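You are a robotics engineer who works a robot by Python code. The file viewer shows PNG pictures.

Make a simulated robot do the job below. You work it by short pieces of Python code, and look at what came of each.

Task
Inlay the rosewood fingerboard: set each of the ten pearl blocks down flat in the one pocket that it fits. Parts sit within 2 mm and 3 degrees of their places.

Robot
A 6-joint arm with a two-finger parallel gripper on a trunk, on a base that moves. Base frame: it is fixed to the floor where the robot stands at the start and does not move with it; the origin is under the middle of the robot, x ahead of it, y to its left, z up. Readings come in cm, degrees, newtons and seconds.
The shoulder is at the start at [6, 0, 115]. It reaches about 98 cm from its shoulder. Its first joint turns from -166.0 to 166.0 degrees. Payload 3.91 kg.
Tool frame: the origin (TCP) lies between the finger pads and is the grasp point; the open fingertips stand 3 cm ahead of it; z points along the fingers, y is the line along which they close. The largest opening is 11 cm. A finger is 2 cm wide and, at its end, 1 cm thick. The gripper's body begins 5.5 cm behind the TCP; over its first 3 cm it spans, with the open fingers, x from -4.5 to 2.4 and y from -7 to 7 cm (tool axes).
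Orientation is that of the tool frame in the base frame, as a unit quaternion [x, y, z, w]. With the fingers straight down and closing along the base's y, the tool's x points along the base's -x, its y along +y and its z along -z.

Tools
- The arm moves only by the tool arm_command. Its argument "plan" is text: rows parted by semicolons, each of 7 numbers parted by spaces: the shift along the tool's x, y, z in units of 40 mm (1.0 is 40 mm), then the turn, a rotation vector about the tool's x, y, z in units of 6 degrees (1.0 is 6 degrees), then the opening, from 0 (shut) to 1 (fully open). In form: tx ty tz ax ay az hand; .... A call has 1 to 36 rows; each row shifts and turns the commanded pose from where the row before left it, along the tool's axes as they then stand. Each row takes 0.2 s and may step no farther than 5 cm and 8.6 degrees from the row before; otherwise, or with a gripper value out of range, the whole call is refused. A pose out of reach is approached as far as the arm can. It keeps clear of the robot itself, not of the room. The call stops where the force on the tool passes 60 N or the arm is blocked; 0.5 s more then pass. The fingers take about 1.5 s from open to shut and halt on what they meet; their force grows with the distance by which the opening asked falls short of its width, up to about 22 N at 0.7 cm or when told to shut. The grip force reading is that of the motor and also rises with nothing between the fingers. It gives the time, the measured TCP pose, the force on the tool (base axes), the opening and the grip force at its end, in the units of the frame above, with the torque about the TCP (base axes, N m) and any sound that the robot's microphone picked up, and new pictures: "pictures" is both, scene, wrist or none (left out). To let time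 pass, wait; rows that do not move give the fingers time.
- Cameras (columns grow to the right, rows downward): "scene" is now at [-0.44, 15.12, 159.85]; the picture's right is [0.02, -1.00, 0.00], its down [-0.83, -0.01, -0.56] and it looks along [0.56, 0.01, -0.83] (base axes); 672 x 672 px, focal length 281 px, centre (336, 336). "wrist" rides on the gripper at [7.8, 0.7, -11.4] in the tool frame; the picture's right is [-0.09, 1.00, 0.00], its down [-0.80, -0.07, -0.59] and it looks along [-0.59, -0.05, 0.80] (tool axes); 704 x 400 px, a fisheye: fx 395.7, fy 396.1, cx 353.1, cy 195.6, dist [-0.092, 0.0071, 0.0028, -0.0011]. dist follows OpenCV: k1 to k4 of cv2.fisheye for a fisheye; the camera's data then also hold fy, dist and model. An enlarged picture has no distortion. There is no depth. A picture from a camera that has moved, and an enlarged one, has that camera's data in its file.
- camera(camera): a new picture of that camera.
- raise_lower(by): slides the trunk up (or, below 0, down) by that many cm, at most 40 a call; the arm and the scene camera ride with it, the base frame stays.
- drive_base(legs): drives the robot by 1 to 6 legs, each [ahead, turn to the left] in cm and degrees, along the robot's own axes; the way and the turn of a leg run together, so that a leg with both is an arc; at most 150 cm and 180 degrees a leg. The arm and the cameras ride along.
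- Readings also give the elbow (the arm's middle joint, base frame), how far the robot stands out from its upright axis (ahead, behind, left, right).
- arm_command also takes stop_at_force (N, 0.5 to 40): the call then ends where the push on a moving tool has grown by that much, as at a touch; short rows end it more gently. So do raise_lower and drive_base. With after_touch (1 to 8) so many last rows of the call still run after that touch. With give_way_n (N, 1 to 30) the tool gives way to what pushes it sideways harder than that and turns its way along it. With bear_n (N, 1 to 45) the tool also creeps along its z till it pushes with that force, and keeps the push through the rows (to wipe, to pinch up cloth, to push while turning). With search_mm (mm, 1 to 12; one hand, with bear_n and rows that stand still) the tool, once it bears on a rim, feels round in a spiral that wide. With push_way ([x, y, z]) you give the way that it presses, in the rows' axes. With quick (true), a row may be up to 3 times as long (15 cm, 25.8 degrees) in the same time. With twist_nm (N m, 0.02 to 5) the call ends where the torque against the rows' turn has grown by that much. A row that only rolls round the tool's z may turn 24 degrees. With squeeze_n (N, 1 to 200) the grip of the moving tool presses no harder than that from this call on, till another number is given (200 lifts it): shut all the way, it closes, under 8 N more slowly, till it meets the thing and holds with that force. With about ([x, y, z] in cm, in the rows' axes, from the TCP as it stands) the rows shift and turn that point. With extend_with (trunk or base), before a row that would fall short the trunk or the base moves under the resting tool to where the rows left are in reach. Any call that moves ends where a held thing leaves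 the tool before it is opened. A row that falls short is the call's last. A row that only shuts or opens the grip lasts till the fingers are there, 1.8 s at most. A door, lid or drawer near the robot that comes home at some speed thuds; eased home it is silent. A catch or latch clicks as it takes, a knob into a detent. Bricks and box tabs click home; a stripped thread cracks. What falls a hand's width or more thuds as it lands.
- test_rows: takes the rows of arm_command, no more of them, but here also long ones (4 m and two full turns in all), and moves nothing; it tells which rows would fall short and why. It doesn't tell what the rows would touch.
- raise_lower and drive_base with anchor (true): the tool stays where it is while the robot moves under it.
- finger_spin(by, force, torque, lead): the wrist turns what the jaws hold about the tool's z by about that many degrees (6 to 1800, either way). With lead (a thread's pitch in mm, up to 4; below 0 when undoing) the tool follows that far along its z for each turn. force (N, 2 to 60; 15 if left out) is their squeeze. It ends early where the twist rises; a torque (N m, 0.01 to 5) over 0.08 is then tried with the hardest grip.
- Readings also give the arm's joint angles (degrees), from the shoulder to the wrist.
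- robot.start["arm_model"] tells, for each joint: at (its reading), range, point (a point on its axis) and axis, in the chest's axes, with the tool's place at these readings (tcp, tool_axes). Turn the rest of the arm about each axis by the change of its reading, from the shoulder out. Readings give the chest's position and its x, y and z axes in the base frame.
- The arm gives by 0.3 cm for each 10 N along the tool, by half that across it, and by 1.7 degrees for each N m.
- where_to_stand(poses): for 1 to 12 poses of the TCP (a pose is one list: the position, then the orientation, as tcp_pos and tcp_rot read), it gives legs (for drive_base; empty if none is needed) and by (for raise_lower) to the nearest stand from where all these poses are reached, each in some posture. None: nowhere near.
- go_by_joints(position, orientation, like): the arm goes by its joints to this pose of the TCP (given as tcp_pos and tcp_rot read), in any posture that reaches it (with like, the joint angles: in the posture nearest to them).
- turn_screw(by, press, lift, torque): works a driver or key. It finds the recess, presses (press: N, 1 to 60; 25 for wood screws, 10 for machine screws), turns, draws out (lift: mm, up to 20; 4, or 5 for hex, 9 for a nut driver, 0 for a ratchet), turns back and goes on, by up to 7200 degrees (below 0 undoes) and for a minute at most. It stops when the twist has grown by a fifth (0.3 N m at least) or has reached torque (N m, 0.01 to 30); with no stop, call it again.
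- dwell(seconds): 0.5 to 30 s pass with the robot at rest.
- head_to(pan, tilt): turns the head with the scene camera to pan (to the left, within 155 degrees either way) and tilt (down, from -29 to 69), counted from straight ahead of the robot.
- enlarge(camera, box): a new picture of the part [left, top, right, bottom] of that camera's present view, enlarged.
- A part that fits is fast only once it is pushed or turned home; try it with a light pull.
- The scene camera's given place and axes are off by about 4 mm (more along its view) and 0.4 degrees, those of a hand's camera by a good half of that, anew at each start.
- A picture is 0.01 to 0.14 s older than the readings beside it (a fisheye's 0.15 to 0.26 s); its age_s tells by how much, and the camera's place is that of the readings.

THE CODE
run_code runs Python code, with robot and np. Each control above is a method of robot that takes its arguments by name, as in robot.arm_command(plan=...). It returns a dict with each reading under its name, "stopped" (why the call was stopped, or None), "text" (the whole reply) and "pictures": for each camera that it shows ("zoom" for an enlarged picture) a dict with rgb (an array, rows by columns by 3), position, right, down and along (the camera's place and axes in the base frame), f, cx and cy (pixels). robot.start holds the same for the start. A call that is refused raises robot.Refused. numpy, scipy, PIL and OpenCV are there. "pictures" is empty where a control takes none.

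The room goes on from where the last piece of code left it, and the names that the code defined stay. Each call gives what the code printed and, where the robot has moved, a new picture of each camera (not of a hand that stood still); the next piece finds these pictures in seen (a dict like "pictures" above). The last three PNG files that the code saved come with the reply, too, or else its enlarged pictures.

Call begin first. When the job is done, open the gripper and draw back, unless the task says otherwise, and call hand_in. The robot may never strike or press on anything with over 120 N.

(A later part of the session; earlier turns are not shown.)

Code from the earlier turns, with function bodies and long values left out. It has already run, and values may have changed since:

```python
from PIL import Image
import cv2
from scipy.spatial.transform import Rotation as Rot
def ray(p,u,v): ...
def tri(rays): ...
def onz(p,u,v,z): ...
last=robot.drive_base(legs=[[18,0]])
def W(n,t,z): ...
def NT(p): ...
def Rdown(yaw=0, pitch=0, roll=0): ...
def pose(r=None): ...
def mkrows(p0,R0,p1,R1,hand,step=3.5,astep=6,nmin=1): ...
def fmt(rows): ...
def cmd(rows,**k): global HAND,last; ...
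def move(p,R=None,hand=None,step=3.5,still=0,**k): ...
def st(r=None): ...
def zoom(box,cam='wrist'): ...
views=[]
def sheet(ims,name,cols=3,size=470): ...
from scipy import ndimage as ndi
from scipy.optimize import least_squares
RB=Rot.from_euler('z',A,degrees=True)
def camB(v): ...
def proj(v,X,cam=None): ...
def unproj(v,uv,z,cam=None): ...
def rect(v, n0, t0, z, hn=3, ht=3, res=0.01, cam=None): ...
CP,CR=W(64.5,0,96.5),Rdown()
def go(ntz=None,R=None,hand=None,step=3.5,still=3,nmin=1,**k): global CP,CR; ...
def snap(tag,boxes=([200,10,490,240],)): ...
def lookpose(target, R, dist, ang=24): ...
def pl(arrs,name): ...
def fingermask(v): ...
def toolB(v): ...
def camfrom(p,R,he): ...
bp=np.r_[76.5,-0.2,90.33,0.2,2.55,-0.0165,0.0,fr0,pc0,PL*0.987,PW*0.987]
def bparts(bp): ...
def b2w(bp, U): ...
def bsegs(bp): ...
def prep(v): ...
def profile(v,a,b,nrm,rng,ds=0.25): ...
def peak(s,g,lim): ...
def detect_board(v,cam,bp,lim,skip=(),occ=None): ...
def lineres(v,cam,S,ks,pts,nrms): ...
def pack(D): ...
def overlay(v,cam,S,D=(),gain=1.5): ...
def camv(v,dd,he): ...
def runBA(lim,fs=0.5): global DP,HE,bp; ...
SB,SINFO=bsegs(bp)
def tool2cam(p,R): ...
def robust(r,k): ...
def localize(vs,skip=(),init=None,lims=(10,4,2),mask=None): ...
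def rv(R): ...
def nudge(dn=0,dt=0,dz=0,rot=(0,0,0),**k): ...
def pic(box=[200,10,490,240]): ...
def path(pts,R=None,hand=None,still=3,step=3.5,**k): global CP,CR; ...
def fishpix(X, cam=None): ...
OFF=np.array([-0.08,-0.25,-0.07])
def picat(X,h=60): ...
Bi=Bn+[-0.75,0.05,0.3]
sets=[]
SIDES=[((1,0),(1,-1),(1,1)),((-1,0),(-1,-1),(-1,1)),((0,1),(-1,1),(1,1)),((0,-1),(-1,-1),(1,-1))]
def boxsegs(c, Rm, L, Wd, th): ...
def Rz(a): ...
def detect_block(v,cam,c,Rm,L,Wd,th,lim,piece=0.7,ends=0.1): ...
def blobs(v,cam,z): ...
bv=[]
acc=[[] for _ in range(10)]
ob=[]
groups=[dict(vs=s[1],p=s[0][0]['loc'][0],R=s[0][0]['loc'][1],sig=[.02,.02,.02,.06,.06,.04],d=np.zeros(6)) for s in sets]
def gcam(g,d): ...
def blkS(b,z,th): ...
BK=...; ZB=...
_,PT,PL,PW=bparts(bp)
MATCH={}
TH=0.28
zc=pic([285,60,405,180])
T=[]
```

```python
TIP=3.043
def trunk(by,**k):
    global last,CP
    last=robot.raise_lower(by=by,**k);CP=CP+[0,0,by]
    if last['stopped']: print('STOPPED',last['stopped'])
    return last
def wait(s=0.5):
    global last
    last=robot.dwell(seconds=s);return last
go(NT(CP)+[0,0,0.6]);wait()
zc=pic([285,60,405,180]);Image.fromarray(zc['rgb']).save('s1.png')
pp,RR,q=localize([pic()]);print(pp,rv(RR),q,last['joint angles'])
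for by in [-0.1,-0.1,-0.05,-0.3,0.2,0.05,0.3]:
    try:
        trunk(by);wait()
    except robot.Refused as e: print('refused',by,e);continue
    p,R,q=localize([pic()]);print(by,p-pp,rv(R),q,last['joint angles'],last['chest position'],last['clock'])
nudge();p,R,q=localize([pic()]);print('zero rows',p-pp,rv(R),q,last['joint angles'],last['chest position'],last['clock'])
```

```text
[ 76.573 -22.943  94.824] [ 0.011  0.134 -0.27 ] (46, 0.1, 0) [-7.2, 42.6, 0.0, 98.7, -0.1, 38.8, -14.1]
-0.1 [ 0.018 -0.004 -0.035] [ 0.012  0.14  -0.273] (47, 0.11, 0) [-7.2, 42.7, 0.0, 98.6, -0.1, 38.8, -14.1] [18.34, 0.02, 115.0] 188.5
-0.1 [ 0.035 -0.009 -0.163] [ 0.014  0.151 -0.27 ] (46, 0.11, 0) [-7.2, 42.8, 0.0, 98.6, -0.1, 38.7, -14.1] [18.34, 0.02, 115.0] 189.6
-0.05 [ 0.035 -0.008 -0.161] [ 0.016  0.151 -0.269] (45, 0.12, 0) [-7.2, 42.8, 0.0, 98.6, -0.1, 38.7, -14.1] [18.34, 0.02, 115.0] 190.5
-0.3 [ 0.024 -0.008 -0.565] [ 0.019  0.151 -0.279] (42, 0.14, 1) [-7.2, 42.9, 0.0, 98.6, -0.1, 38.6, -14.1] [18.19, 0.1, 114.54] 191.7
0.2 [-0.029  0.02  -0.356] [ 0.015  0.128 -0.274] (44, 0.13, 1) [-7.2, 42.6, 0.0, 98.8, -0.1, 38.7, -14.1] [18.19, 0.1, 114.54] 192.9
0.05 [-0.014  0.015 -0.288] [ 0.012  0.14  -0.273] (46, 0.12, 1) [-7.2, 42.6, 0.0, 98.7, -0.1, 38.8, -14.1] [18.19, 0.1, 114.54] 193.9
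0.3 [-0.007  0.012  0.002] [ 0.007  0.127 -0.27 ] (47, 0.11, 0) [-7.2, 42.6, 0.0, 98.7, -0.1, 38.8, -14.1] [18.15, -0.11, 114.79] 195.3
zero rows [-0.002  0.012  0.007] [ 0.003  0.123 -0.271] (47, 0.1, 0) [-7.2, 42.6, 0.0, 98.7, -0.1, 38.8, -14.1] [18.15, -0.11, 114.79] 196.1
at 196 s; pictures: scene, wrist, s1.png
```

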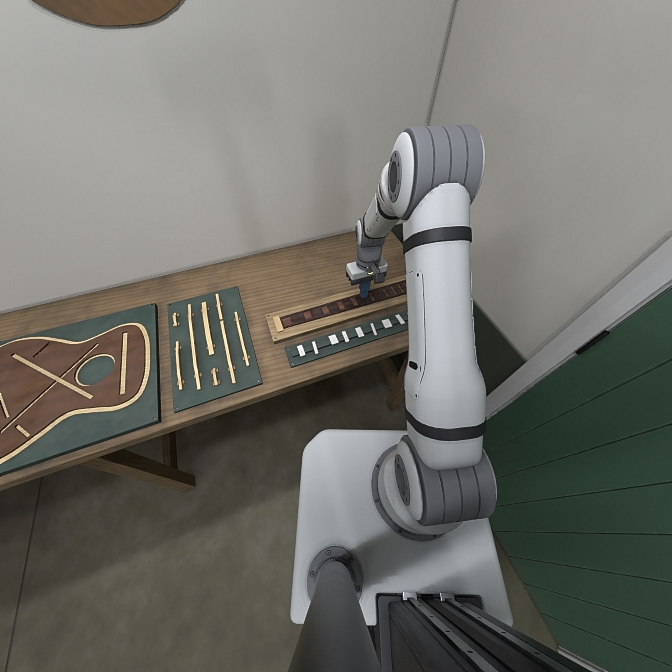

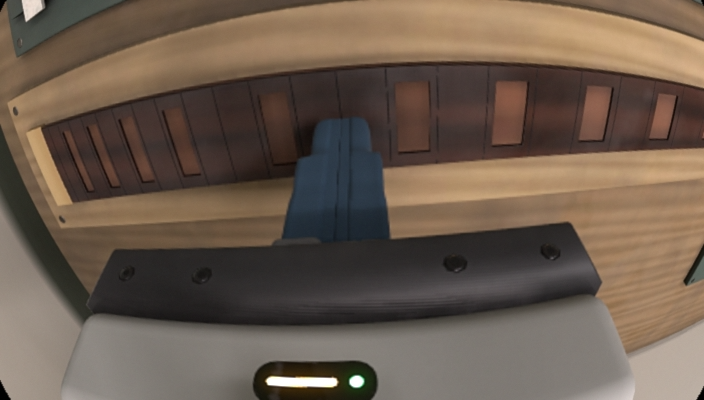

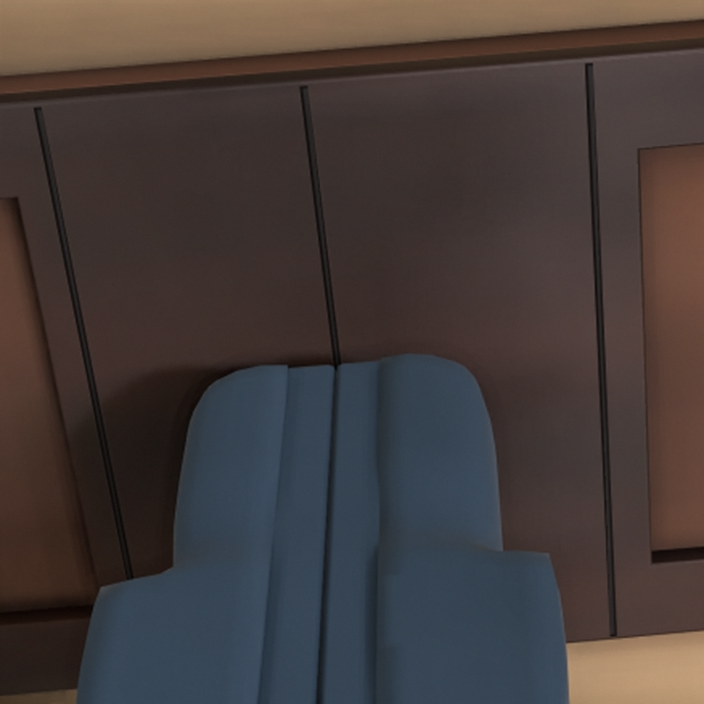

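```python
camT=tool2cam(np.zeros(3),Rot.identity())
print(camT[0])
def toolpt(v,uv,axis,val):
    c,M=camT;d=M@np.array([(uv[0]-v['cx'])/v['f'],(uv[1]-v['cy'])/v['f'],1]);return c+d*(val-c[axis])/d[axis]
print('tip seam',toolpt(zc,(336,367),2,TIP))
for uv in [(331,470),(326,570),(320,695)]: print(toolpt(zc,uv,0,1.0),toolpt(zc,uv,0,0.8))
for uv in [(288,366),(380,360),(250,368),(200,395),(178,480),(415,354),(470,370),(492,420),(500,545)]: print(uv,toolpt(zc,uv,2,TIP),toolpt(zc,uv,0,0.85))
go((72,-10,100),Rdown(90),hand=0.35,still=8)
sc=robot.camera(camera='scene')['pictures']['scene']
X=np.array(last['tcp_pos'])+[0,0,-1.5]-sc['position'];u=336+281*X@sc['right']/(X@sc['along']);w=336+281*X@sc['down']/(X@sc['along'])
z1=zoom([u-25,w-25,u+25,w+25],'scene');Image.fromarray(z1['rgb']).save('s1.png')
go(hand=0.8,still=8);z2=pic([400,80,560,240]);Image.fromarray(z2['rgb']).save('s2.png');st()
```

```text
[  7.794   1.091 -11.406]
tip seam [0.924 0.002 3.043]
[1.    0.02  1.334] [ 0.8   -0.012  1.709]
[1.    0.023 0.05 ] [ 0.8   -0.008  0.387]
[ 1.     0.029 -1.318] [ 0.8   -0.003 -1.021]
(288, 366) [ 0.963 -0.346  3.043] [ 0.85  -0.369  3.281]
(380, 360) [0.952 0.327 3.043] [0.85  0.315 3.258]
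(250, 368) [ 0.971 -0.623  3.043] [ 0.85  -0.654  3.299]
(200, 395) [ 0.788 -1.017  3.043] [ 0.85  -0.999  2.916]
(178, 480) [ 0.105 -1.283  3.043] [ 0.85  -1.053  1.643]
(415, 354) [0.977 0.584 3.043] [0.85  0.575 3.311]
(470, 370) [0.816 0.973 3.043] [0.85  0.974 2.972]
(492, 420) [0.399 1.108 3.043] [0.85  1.107 2.161]
(500, 545) [-0.67   1.103  3.043] [0.85  1.101 0.448]
ntz [ 71.947 -10.119 100.05 ] rot(tool) [  0.351   0.197 -89.902] F [-0.1, 0.2, -0.7] w 8.77 ff 0.0 t 203.8
at 204 s; pictures: scene, wrist, s1.png, s2.png
```

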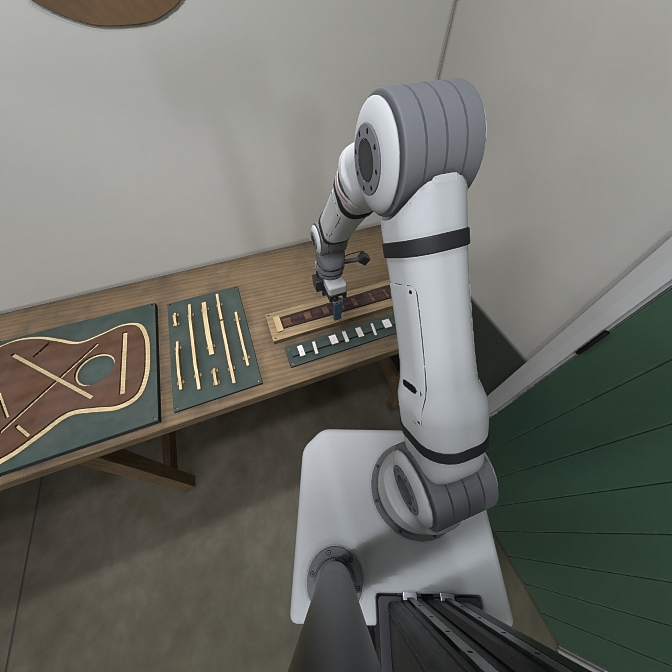

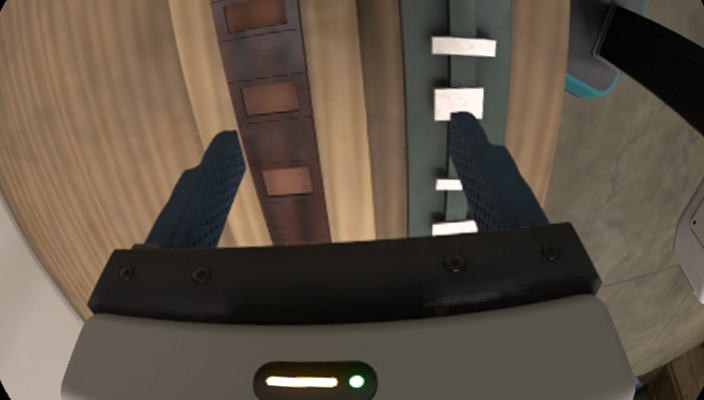

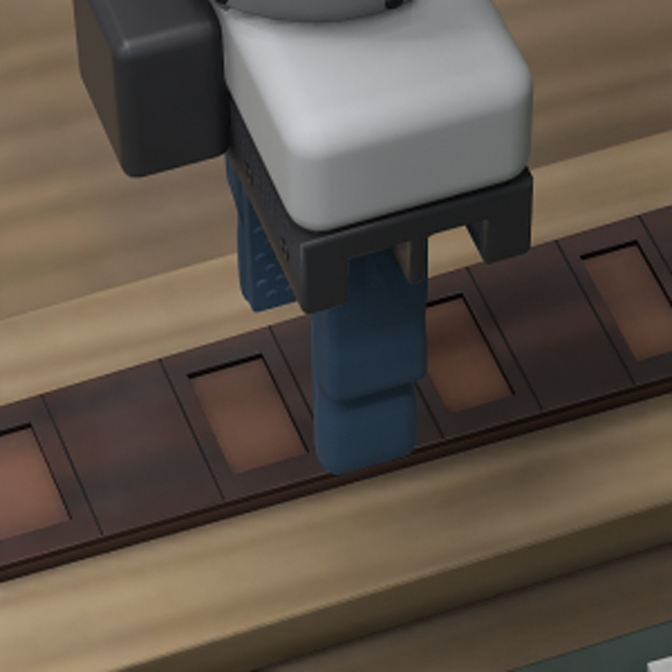

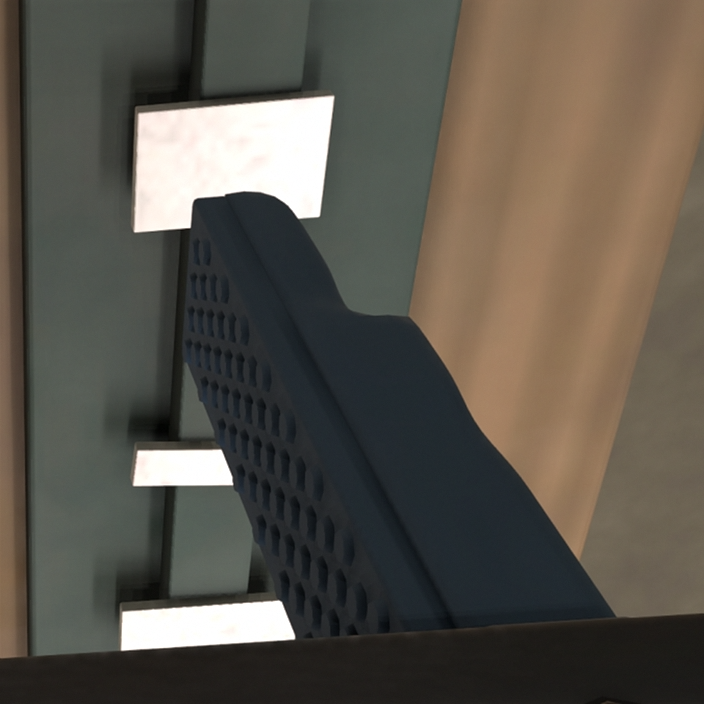

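```python
ONRAIL=set(range(10))
def loc_rail(vs,init=None,lims=(9,4,2),only=None):
    p0,R0=init or toolB(vs[0]);d=np.zeros(6)
    def pr(d): return p0+d[:3],R0*Rot.from_rotvec(d[3:],degrees=True)
    for lim in lims:
        cam=tool2cam(*pr(d));data=[]
        for v in vs:
            sc=max(1,v['f']/807) if lim>2 else max(1,v['f']/1400)
            for j in (only or ONRAIL):
                c=np.r_[BK[j,:2],ZB]
                if (c-cam[0])@cam[1][:,2]<5: continue
                u=proj(v,c,cam)
                if u.min()<-50 or u.max()>750: continue
                D=detect_block(v,cam,c,Rz(BK[j,2]),BK[j,3],BK[j,4],TH,lim*sc,piece=0.4)
                if D: data.append((v,blkS(BK[j],ZB,TH),pack(D)))
        def res(d,parts=False):
            cam=tool2cam(*pr(d))
            r=np.concatenate([lineres(v,cam,S,*D[:3]) for v,S,D in data])
            if parts: return r
            return np.r_[robust(r,max(.4,lim/3))/0.25,d/[.1,.1,.1,.15,.15,.12]]
        d=least_squares(res,d,method='lm').x
    r=res(d,True);p,R=pr(d)
    return p,R,(len(r),round(float(1.48*np.median(np.abs(r))),2),int((np.abs(r)>1).sum()))
WIDE=[200,10,490,240];NEAR=[280,48,408,176]
def RdB(yaw): return RB.inv()*Rdown(yaw)
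def roterr(R,yaw): return (RdB(yaw)*R.inv()).as_rotvec(degrees=True)   # turn (bench axes) still needed
def tipz(p,R): return (p+R.apply([0,0,TIP]))[2]
def tip(p,R): return p+R.apply([0,0,TIP])
OFF=np.array([0.05,0.1,-0.05])
j=4;yaw=BK[j,2]
go((BK[j,0],BK[j,1],97),Rdown(yaw),hand=(BK[j,4]+1.0)/11,still=4)
go(np.r_[BK[j,:2],ZB+TIP+0.6]-OFF,still=4);wait()
va,vb=pic(WIDE),pic(NEAR)
p,R,q=loc_rail([va,vb]);print(tip(p,R)-np.r_[BK[j,:2],ZB],roterr(R,yaw),q,p-NT(CP));st()
cam=tool2cam(p,R)
sheet([overlay(v,cam,np.concatenate([blkS(BK[k],ZB,TH) for k in (3,4,5)]),gain=1) for v in (va,vb)],'s1.png',2,704)
```

```text
[-0.038 -0.336  0.543] [-0.076 -0.163  0.352] (110, 0.13, 0) [ 0.021 -0.24  -0.107]
ntz [ 64.979 -16.947  93.5  ] rot(tool) [0.091 0.134 3.171] F [-0.1, 0.5, -0.2] w 2.65 ff 0.0 t 209.7
at 210 s; pictures: scene, wrist, s1.png
```

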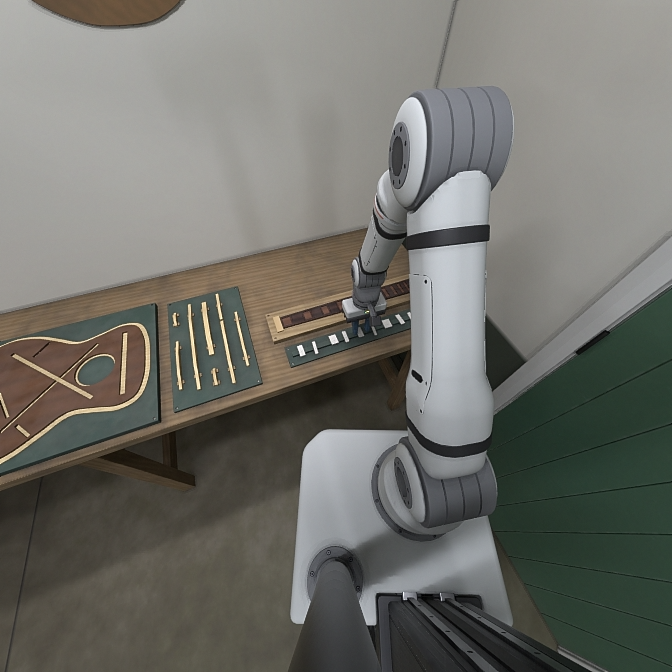

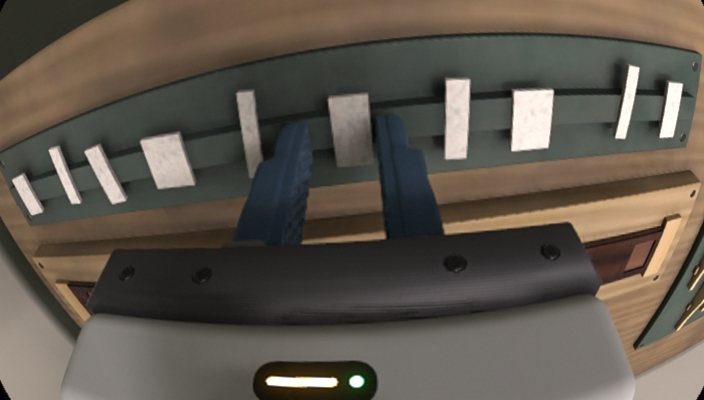

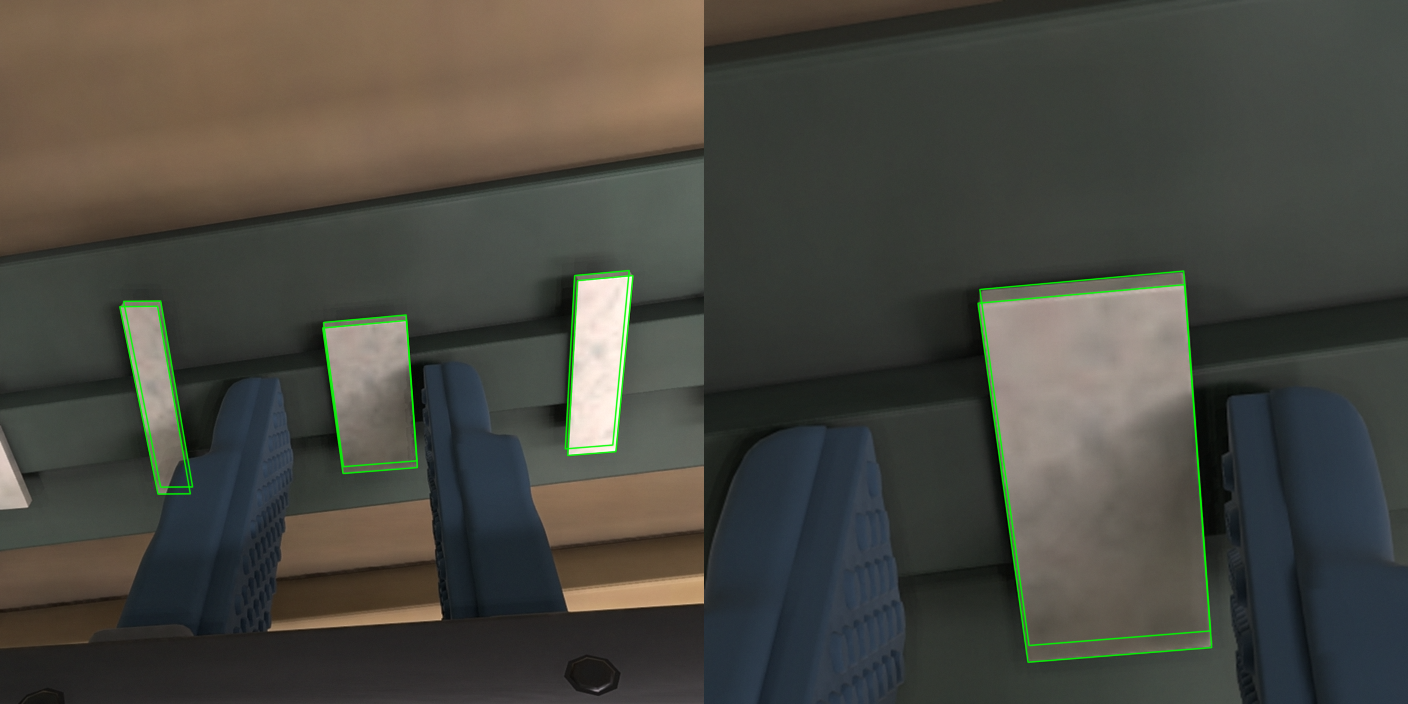

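```python
def look_rail():
    wait();vs=[pic(WIDE),pic(NEAR)];p,R,q=loc_rail(vs);return p,R,q,vs
e=tip(p,R)-np.r_[BK[j,:2],ZB+0.3];nudge(*(-e),rot=roterr(R,yaw))
p,R,q,vs=look_rail();print(tip(p,R)-np.r_[BK[j,:2],ZB],roterr(R,yaw),q)
e=tip(p,R)-np.r_[BK[j,:2],ZB-0.12];nudge(*(-e))
for k in range(8):
    p,R,q,vs=look_rail();F=np.array(last['mean force']);print(tip(p,R)-np.r_[BK[j,:2],ZB],roterr(R,yaw),q,F)
    if F[2]>1.5 or tipz(p,R)<ZB-0.5: break
    nudge(dz=-0.07)
Image.fromarray(vs[1]['rgb']).save('s1.png')
```

```text
[-0.058 -0.064  0.274] [ 0.049  0.336 -0.172] (91, 0.1, 0)
[ 0.     0.065 -0.099] [ 0.021  0.309 -0.19 ] (90, 0.1, 0) [0.07 0.11 0.1 ]
[-0.     0.066 -0.101] [ 0.024  0.311 -0.187] (90, 0.11, 0) [0.05 0.28 0.02]
[ 0.01   0.064 -0.223] [ 0.018  0.307 -0.181] (89, 0.1, 0) [ 0.23  0.21 -0.33]
[-0.068  0.099 -0.246] [ 0.019  0.33  -0.18 ] (88, 0.11, 0) [-0.57  0.15  0.18]
[-0.049  0.098 -0.293] [ 0.013  0.322 -0.18 ] (88, 0.1, 0) [ 0.13 -0.05  0.16]
[-0.045  0.094 -0.302] [-0.113  0.132 -0.262] (88, 0.11, 0) [-1.94 -0.3   3.37]
at 220 s; pictures: scene, wrist, s1.png
```

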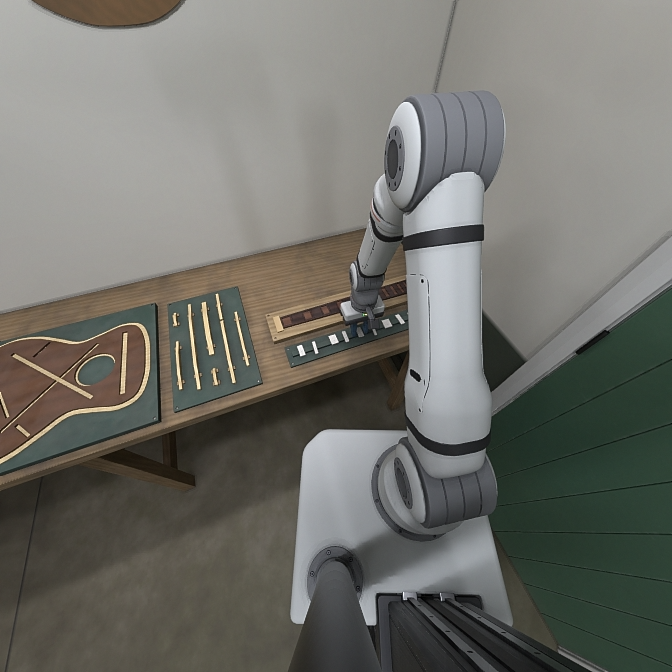

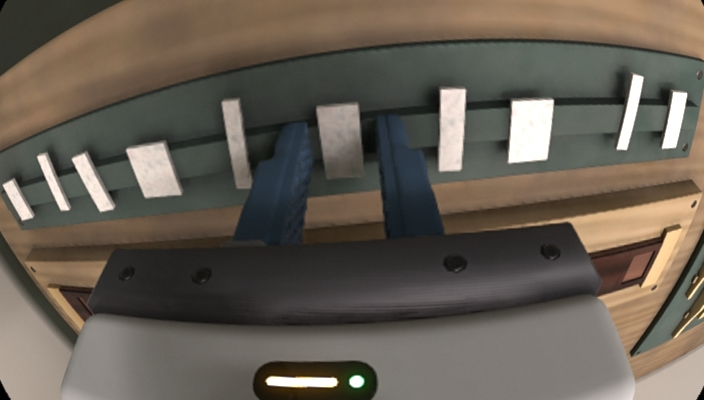

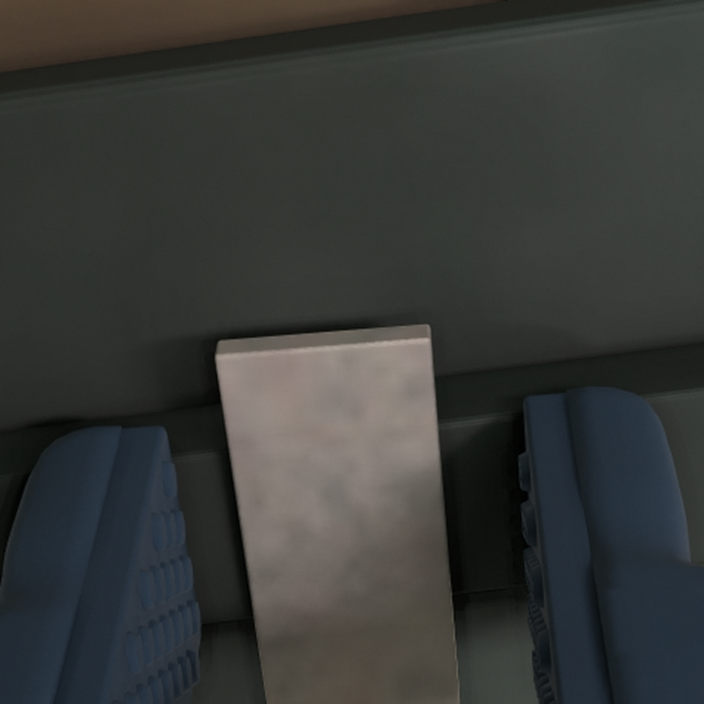

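```python
TH=0.29
NEAR=[278,80,406,208]
def settle(target,look,tol,yaw=None,tries=12,verbose=True):
    # target: wanted tip position; look() -> p,R,q,vs
    errs=[]
    for k in range(tries):
        p,R,q,vs=look();e=tip(p,R)-target
        if verbose: print('  e',e,roterr(R,yaw) if yaw is not None else '',q,last['mean force'])
        if (np.abs(e)<=tol).all(): return p,R,vs,True
        errs.append(tip(p,R)-NT(CP))
        go(target-np.mean(errs[-4:],0)*0.5-errs[-1]*0.5)
    p,R,q,vs=look()
    return p,R,vs,False
nudge(dz=0.2,dt=-0.08)
p,R,vs,ok=settle(np.r_[BK[j,:2],ZB-0.18],look_rail,[.1,.05,.03],yaw);print(ok)
if ok:
    go(hand=0.0,still=12,squeeze_n=7);wait(1.0);st()
    vg=[pic(WIDE),pic(NEAR)];p,R,q=loc_rail(vg,only=ONRAIL-{j});print(tip(p,R)-np.r_[BK[j,:2],ZB],roterr(R,yaw),q,last['mean force'])
    sheet([v['rgb'] for v in (vs[1],vg[1])],'s1.png',2,704)
```

```text
e [-0.023 -0.037 -0.117] [-0.008  0.376 -0.142] (106, 0.17, 4) [0.48, 0.26, 0.8]
  e [ 0.007  0.057 -0.015] [ 0.022  0.324 -0.183] (107, 0.19, 4) [0.11, 0.06, 0.42]
  e [ 0.005  0.058 -0.018] [ 0.021  0.334 -0.177] (107, 0.18, 4) [0.14, -0.06, -0.23]
  e [ 0.005  0.057 -0.018] [ 0.017  0.335 -0.177] (107, 0.2, 4) [0.05, -0.01, 0.2]
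  e [ 0.    -0.042  0.029] [ 0.024  0.325 -0.178] (106, 0.17, 4) [-0.34, 0.07, -0.02]
True
ntz [ 65.047 -16.748  92.94 ] rot(tool) [ 0.177 -0.316  2.7  ] F [0.5, 0.2, -0.3] w 1.6 ff 6.2 t 231.3
[ 0.049 -0.043 -0.166] [ 0.008  0.309 -0.189] (71, 0.13, 0) [0.09, -0.1, 0.06]
at 231 s; pictures: scene, wrist, s1.png
```

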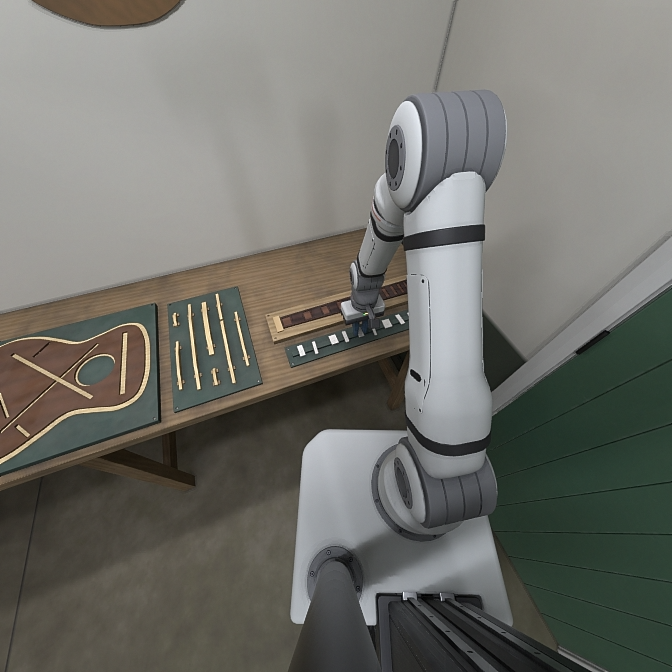

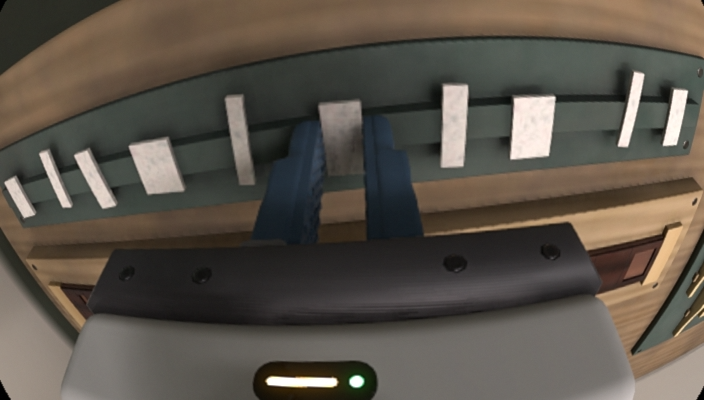

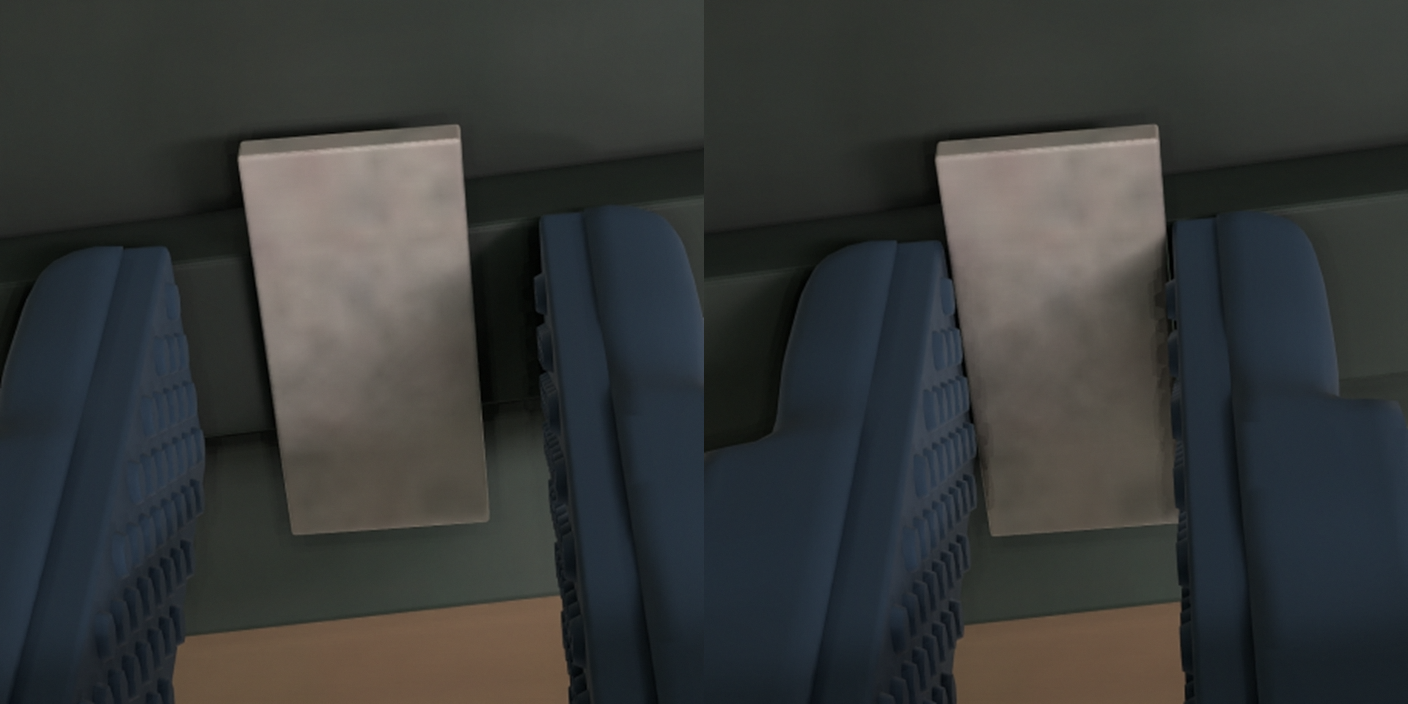

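```python
RTB=np.diag([-1.,1,-1])  # block axes in tool axes, side grip
def fit_held(v,j,x0,Rb=RTB,sig=(.2,.1,.03,.5,.5,.5),lims=(14,6,3)):
    # x: centre of top face (tool axes), rotvec deg (tool axes)
    x=np.array(x0,float);x00=x.copy()
    def cr(x): return x[:3],Rot.from_rotvec(x[3:],degrees=True).as_matrix()@Rb
    for lim in lims:
        D=detect_block(v,camT,*cr(x),BK[j,3],BK[j,4],TH,lim,piece=0.25,ends=0.06);P=pack(D)
        def res(x,parts=False):
            r=lineres(v,camT,boxsegs(*cr(x),BK[j,3],BK[j,4],TH),*P[:3])
            if parts: return r
            return np.r_[robust(r,max(.5,lim/4))/0.4,(x-x00)/sig]
        x=least_squares(res,x,method='lm').x
    r=res(x,True)
    return x,(len(r),round(float(1.48*np.median(np.abs(r))),2),int((np.abs(r)>1.5).sum()),np.bincount(P[0],minlength=8).tolist()),D
def heldS(x,j,Rb=RTB): return boxsegs(x[:3],Rot.from_rotvec(x[3:],degrees=True).as_matrix()@Rb,BK[j,3],BK[j,4],TH)
p,R,q=loc_rail(vs)
c=R.inv().apply(np.r_[BK[j,:2],ZB]-p);rr=(R.inv()*Rot.from_matrix(Rz(BK[j,2])@RTB.T)).as_rotvec(degrees=True)
x0=np.r_[c,rr];print('from rail',x0)
x0[1]=0;x0[5]=0
xh,q,D=fit_held(vg[1],j,x0);print(xh,q)
print('free',fit_held(vg[1],j,x0,sig=(1,1,1,5,5,5))[:2])
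nudge(dz=0.5,nmin=3);wait();st()
v=pic(NEAR);xh,q,D=fit_held(v,j,x0);print(xh,q)
print('free',fit_held(v,j,x0,sig=(1,1,1,5,5,5))[:2])
sheet([v['rgb'],overlay(v,camT,heldS(xh,j),D,1)],'s1.png',2,704)
```

```text
from rail [ 0.001  0.042  2.892 -0.008  0.325  0.178]
[-0.035 -0.015  2.959  0.086 -0.42   0.092] (24, 0.54, 0, [7, 0, 7, 7, 0, 0, 3, 0])
free (array([-0.111, -0.036,  3.109, -0.182, -1.644, -0.06 ]), (24, 0.07, 0, [7, 0, 7, 7, 0, 0, 3, 0]))
ntz [ 65.03  -16.709  93.48 ] rot(tool) [ 0.177 -0.316  2.7  ] F [-0.2, 0.4, 0.0] w 1.6 ff 5.8 t 233.1
[-0.035 -0.015  2.959  0.104 -0.441  0.09 ] (24, 0.56, 0, [7, 0, 7, 7, 0, 0, 3, 0])
free (array([-0.111, -0.036,  3.11 , -0.167, -1.68 , -0.067]), (24, 0.07, 0, [7, 0, 7, 7, 0, 0, 3, 0]))
at 233 s; pictures: scene, wrist, s1.png
```

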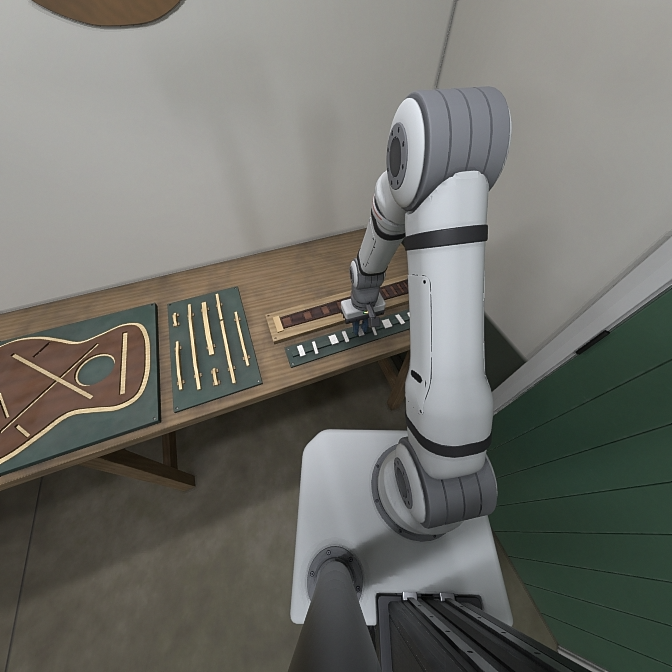

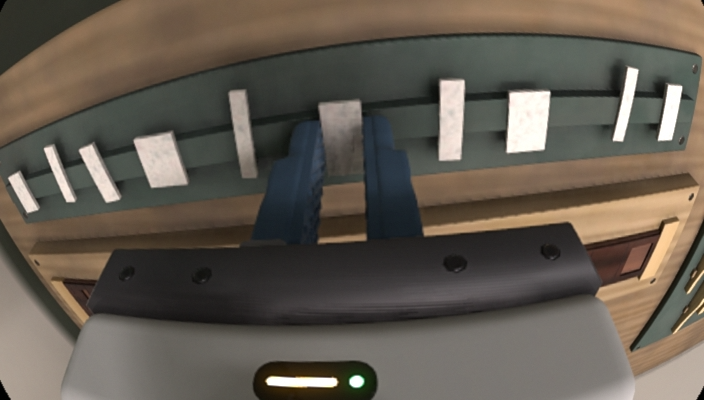

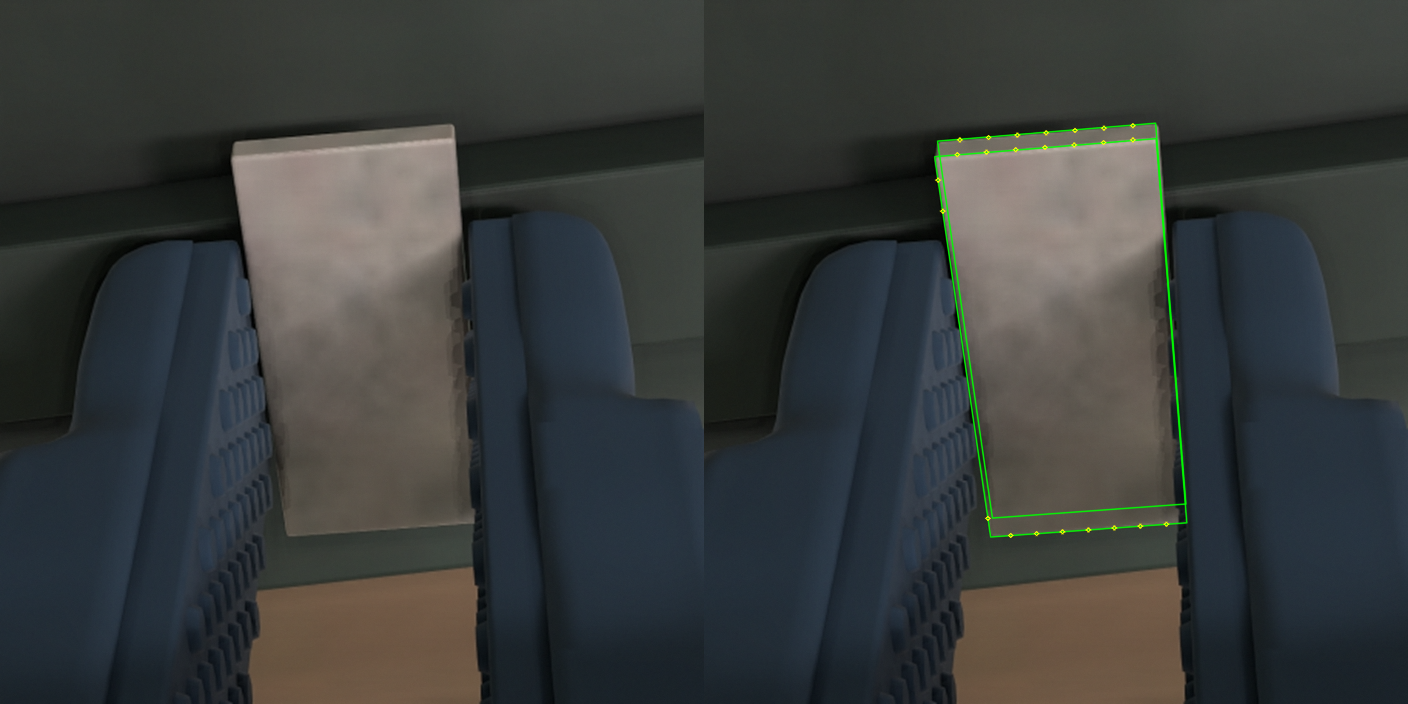

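```python
import inspect
src_db='''
def detect_block(v,cam,c,Rm,L,Wd,th,lim,piece=0.7,ends=0.1):
    prep(v);S=boxsegs(c,Rm,L,Wd,th);out=[]
    for i,(o,_,_) in enumerate(SIDES):
        o3=Rm@np.array([o[0],o[1],0.]);mid=S[2*i].mean(0)
        a,b=proj(v,S[2*i],cam);d=(b-a)/np.linalg.norm(b-a);nrm=np.array([-d[1],d[0]])
        if (proj(v,mid+0.01*o3,cam)-proj(v,mid,cam))@nrm<0: nrm=-nrm
        side=(proj(v,S[2*i+1].mean(0),cam)-proj(v,mid,cam))@nrm
        if side<1.5: todo=[(2*i,'sil')]
        elif side>3: todo=[(2*i+1,'bot')]+([(2*i,'top')] if lim<side*0.7 else [])
        else: todo=[(2*i+1,'sil')]
        Ln=np.linalg.norm(S[2*i][1]-S[2*i][0]);e=ends/Ln;npc=max(2,int(round(Ln/piece)));fs=np.linspace(e,1-e,npc+1)
        for k,kind in todo:
            for f0,f1 in zip(fs[:-1],fs[1:]):
                pa,pb=proj(v,S[k][0]+np.outer([f0,f1],S[k][1]-S[k][0]),cam)
                s,p=profile(v,pa,pb,nrm,lim+3)
                if s is None: continue
                lum=p.mean(1)
                g=-ndi.gaussian_filter1d(lum,2.5,order=1,mode='nearest')*4
                if kind=='bot':
                    w=np.abs(s)<=lim;gm=g[w].max()
                    cand=[q for q in range(1,len(s)-1) if w[q] and g[q]>=g[q-1] and g[q]>g[q+1] and g[q]>0.35*gm]
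                    if not cand: continue
                    q=cand[-1];den=g[q-1]-2*g[q]+g[q+1];off=s[q]+0.5*(g[q-1]-g[q+1])/den*0.25;stn=g[q]
                else: off,stn=peak(s,g,lim)
                if off is None or stn<(7 if kind=='sil' else 4): continue
                out.append((k,kind,(pa+pb)/2+off*nrm,nrm,off))
    return out
'''
exec(src_db)
TH=0.275
def fit_held(v,j,x0,Rb=RTB,lims=(14,6,3)):
    sig=np.array([.2,.05,.002,.02,.02,.6,.01,.01])
    x=np.r_[x0[:6],0,0];x00=x.copy()
    def args(x): return x[:3],Rot.from_rotvec(x[3:6],degrees=True).as_matrix()@Rb,BK[j,3]+x[6],BK[j,4]+x[7],TH
    for lim in lims:
        D=detect_block(v,camT,*args(x),lim,piece=0.25,ends=0.06);P=pack(D)
        def res(x,parts=False):
            r=lineres(v,camT,boxsegs(*args(x)),*P[:3])
            if parts: return r
            return np.r_[robust(r,max(.7,lim/4))/0.4,(x-x00)/sig]
        x=least_squares(res,x,method='lm').x
    r=res(x,True)
    return x,(len(r),round(float(1.48*np.median(np.abs(r))),2),int((np.abs(r)>1.5).sum()),np.bincount(P[0],minlength=8).tolist()),D
def heldS(x,j,Rb=RTB): return boxsegs(x[:3],Rot.from_rotvec(x[3:6],degrees=True).as_matrix()@Rb,BK[j,3],BK[j,4],TH)
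x0[2]=2.885
H=dict(j=j,Rb=RTB,x=fit_held(v,j,x0)[0]);print(fit_held(v,j,x0)[:2])
def maskheld(v):
    prep(v);uv=proj(v,heldS(H['x'],H['j'],H['Rb']).reshape(-1,3),camT)
    m=np.zeros(v['bad'].shape,np.uint8);cv2.fillConvexPoly(m,cv2.convexHull(uv.astype(np.int32)),1)
    v['bad']=v['bad']|ndi.binary_dilation(m>0,iterations=4)
RBD=Rot.from_euler('z',bp[1],degrees=True)
def pocket(k): return b2w(bp,[0,PT[k],0])
def blockstate(p,R):
    x=H['x'];Rk=R*Rot.from_matrix(Rot.from_rotvec(x[3:6],degrees=True).as_matrix()@H['Rb'])
    cb=p+R.apply(x[:3])+Rk.apply([0,0,-0.30])
    e=RBD.inv().apply(cb-pocket(MATCH[H['j']]))
    return e,(Rk*RBD.inv()).as_rotvec(degrees=True)
MID=[240,50,450,230]
def look_place(refit=False):
    wait();vs=[pic(WIDE)]
    if refit:
        vn=pic(NEAR);x,q,D=fit_held(vn,H['j'],H['x'],H['Rb']);H['new']=x;H['vn']=vn;print('   held',x,q)
    for v in vs: maskheld(v)
    p,R,q=localize(vs);e,a=blockstate(p,R)
    return p,R,q,vs,e,a
def want(k,h):
    # tool pose which puts the held block level, h above the board over pocket k
    x=H['x'];Rbt=Rot.from_matrix(Rot.from_rotvec(x[3:6],degrees=True).as_matrix()@H['Rb'])
    R=RBD*Rbt.inv();p=pocket(k)+[0,0,h+0.30]-R.apply(x[:3]);return p,R
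ONRAIL.discard(j)
k=MATCH[j];pw,Rw=want(k,0.4)
off=np.array([0,-0.2,-0.07])
go(NT(CP)+[0,0,2.5],still=0);go(pw-off+[0,0,1.5],RB*Rw,step=2.5,still=0);go(pw-off,nmin=3)
p,R,q,vs,e,a=look_place(True);print(e,a,q,p-NT(CP))
S=SB[[i for i,s in enumerate(SINFO) if s[0]!='floor']]
sheet([overlay(vs[0],tool2cam(p,R),S),H['vn']['rgb']],'s1.png',2,704)
```

```text
(array([ 0.003,  0.   ,  2.885, -0.006,  0.321,  0.157,  0.006,  0.011]), (25, 0.35, 0, [6, 0, 7, 7, 2, 0, 3, 0]))
   held [ 0.003 -0.     2.885 -0.004  0.317  0.145  0.007  0.011] (26, 0.39, 0, [7, 0, 7, 7, 2, 0, 3, 0])
[ 0.046 -0.079  0.349] [-0.447 -0.119 -0.442] (42, 0.17, 0) [ 0.039 -0.254 -0.121]
at 237 s; pictures: scene, wrist, s1.png
```

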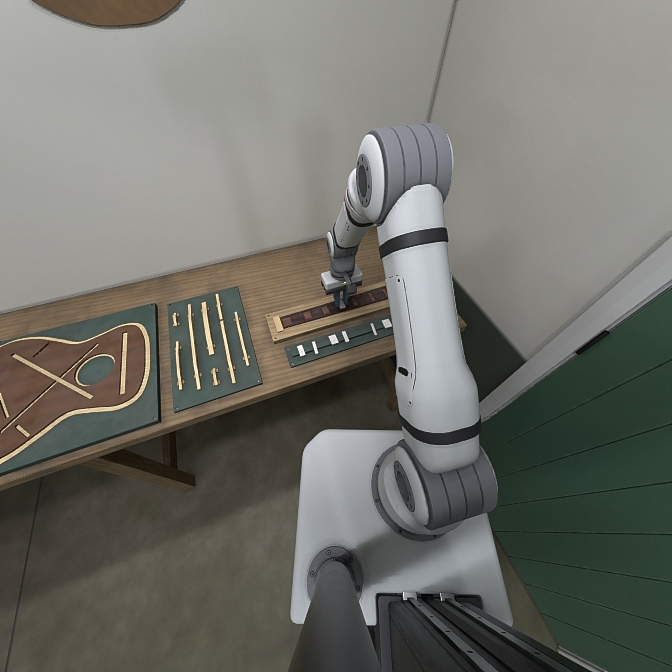

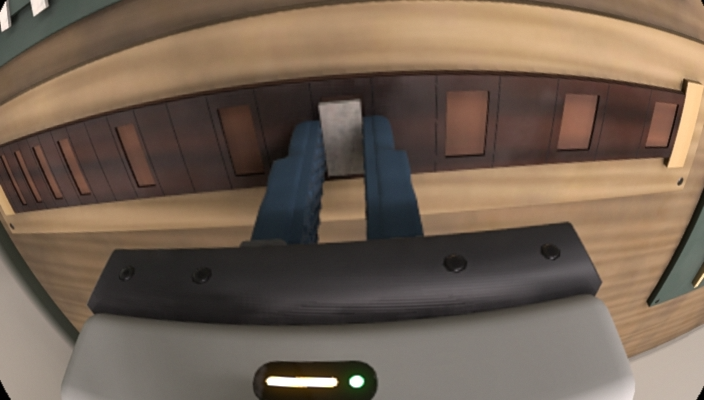

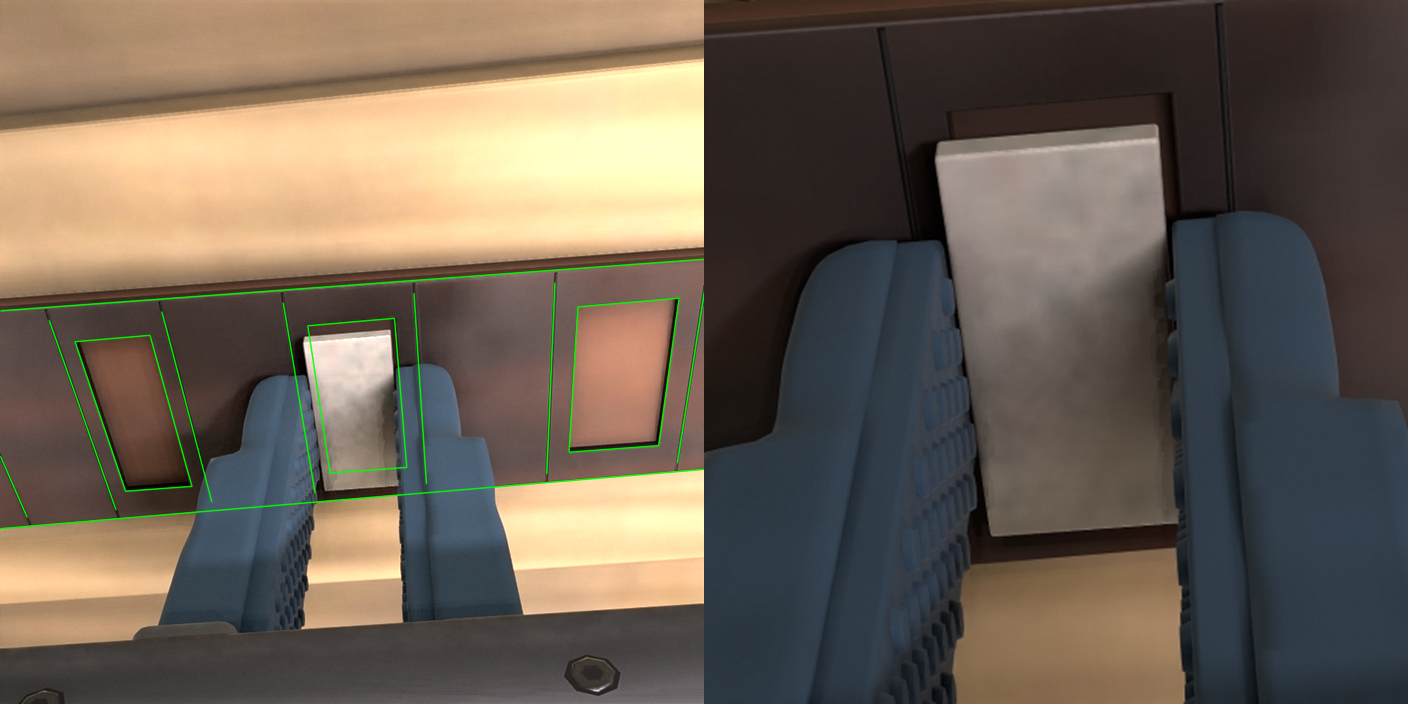

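```python
def orient(look,tol=(.3,.3,.12),tries=10):
    offs=[]
    for i in range(tries):
        p,R,q,vs,e,a=look();print('  a',a,'e',e,q)
        if (np.abs(a)<=tol).all(): return True
        Rw=want(MATCH[H['j']],0)[1]
        offs.append((R*(RB.inv()*CR).inv()).as_rotvec(degrees=True))
        o=np.mean(offs,0)
        Rc=RB*Rot.from_rotvec(-o,degrees=True)*Rw
        go(R=Rot.from_euler('z',1.2,degrees=True)*Rc,still=2);go(R=Rc)
    return False
print(orient(look_place))
HIST=[]
p,R,q,vs,e,a=look_place()
for i in range(12):
    HIST.append((NT(CP)-pocket(k),e.copy()))
    o=np.mean([h[1]-h[0] for h in HIST[-6:]],0)
    tgt=pocket(k)+np.array([0,0,0.15])-o
    path([tgt+[0,0,0.25],tgt],still=3)
    p,R,q,vs,e,a=look_place();print(tgt-pocket(k),e,a,q,last['mean force'])
```

```text
a [-0.452 -0.109 -0.444] e [ 0.042 -0.08   0.352] (42, 0.17, 0)
  a [ 0.125 -0.071  0.346] e [ 0.054 -0.046  0.351] (42, 0.17, 0)
  a [ 0.125 -0.018  0.079] e [ 0.06  -0.145  0.384] (42, 0.16, 0)
True
[-0.074  0.345  3.419] [-0.1    0.037  0.223] [ 0.159 -0.015  0.092] (40, 0.17, 0) [0.07, -0.31, 0.21]
[-0.024  0.326  3.382] [-0.069  0.033  0.144] [ 0.17  -0.012  0.1  ] (40, 0.17, 0) [0.37, 0.02, -0.04]
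[-0.001  0.315  3.384] [-0.032  0.031  0.128] [ 0.17  -0.024  0.098] (40, 0.16, 0) [0.01, 0.05, -0.39]
[0.007 0.307 3.39 ] [-0.067  0.062  0.148] [ 0.168 -0.021  0.099] (40, 0.16, 0) [0.04, -0.05, -0.43]
[0.021 0.295 3.39 ] [-0.035  0.056  0.07 ] [ 0.169 -0.026  0.099] (40, 0.18, 0) [-0.42, 0.05, -0.01]
[0.026 0.286 3.403] [0.002 0.053 0.121] [ 0.133 -0.036  0.072] (42, 0.18, 0) [0.22, 0.22, -0.18]
[0.043 0.267 3.406] [0.037 0.05  0.06 ] [ 0.129 -0.033  0.074] (42, 0.18, 0) [-0.11, 0.01, 0.13]
[0.04  0.252 3.431] [-0.018  0.08   0.154] [ 0.148 -0.025  0.083] (41, 0.17, 0) [-0.4, -0.05, 0.3]
[0.042 0.232 3.437] [-0.021 -0.016  0.139] [ 0.16  -0.016  0.092] (40, 0.17, 0) [-0.15, 0.22, -0.42]
[0.047 0.226 3.444] [ 0.014 -0.017  0.186] [ 0.125 -0.032  0.073] (42, 0.17, 0) [-0.62, 0.08, 0.02]
[0.04  0.225 3.447] [ 0.048 -0.021  0.17 ] [ 0.123 -0.029  0.073] (42, 0.17, 0) [0.18, -0.1, 0.1]
[0.029 0.226 3.44 ] [-0.005  0.006  0.16 ] [ 0.125 -0.033  0.074] (42, 0.18, 0) [-0.02, -0.27, -0.13]
at 262 s; pictures: scene, wrist, 417_zoom.png, 420_zoom.png, 423_zoom.png
```

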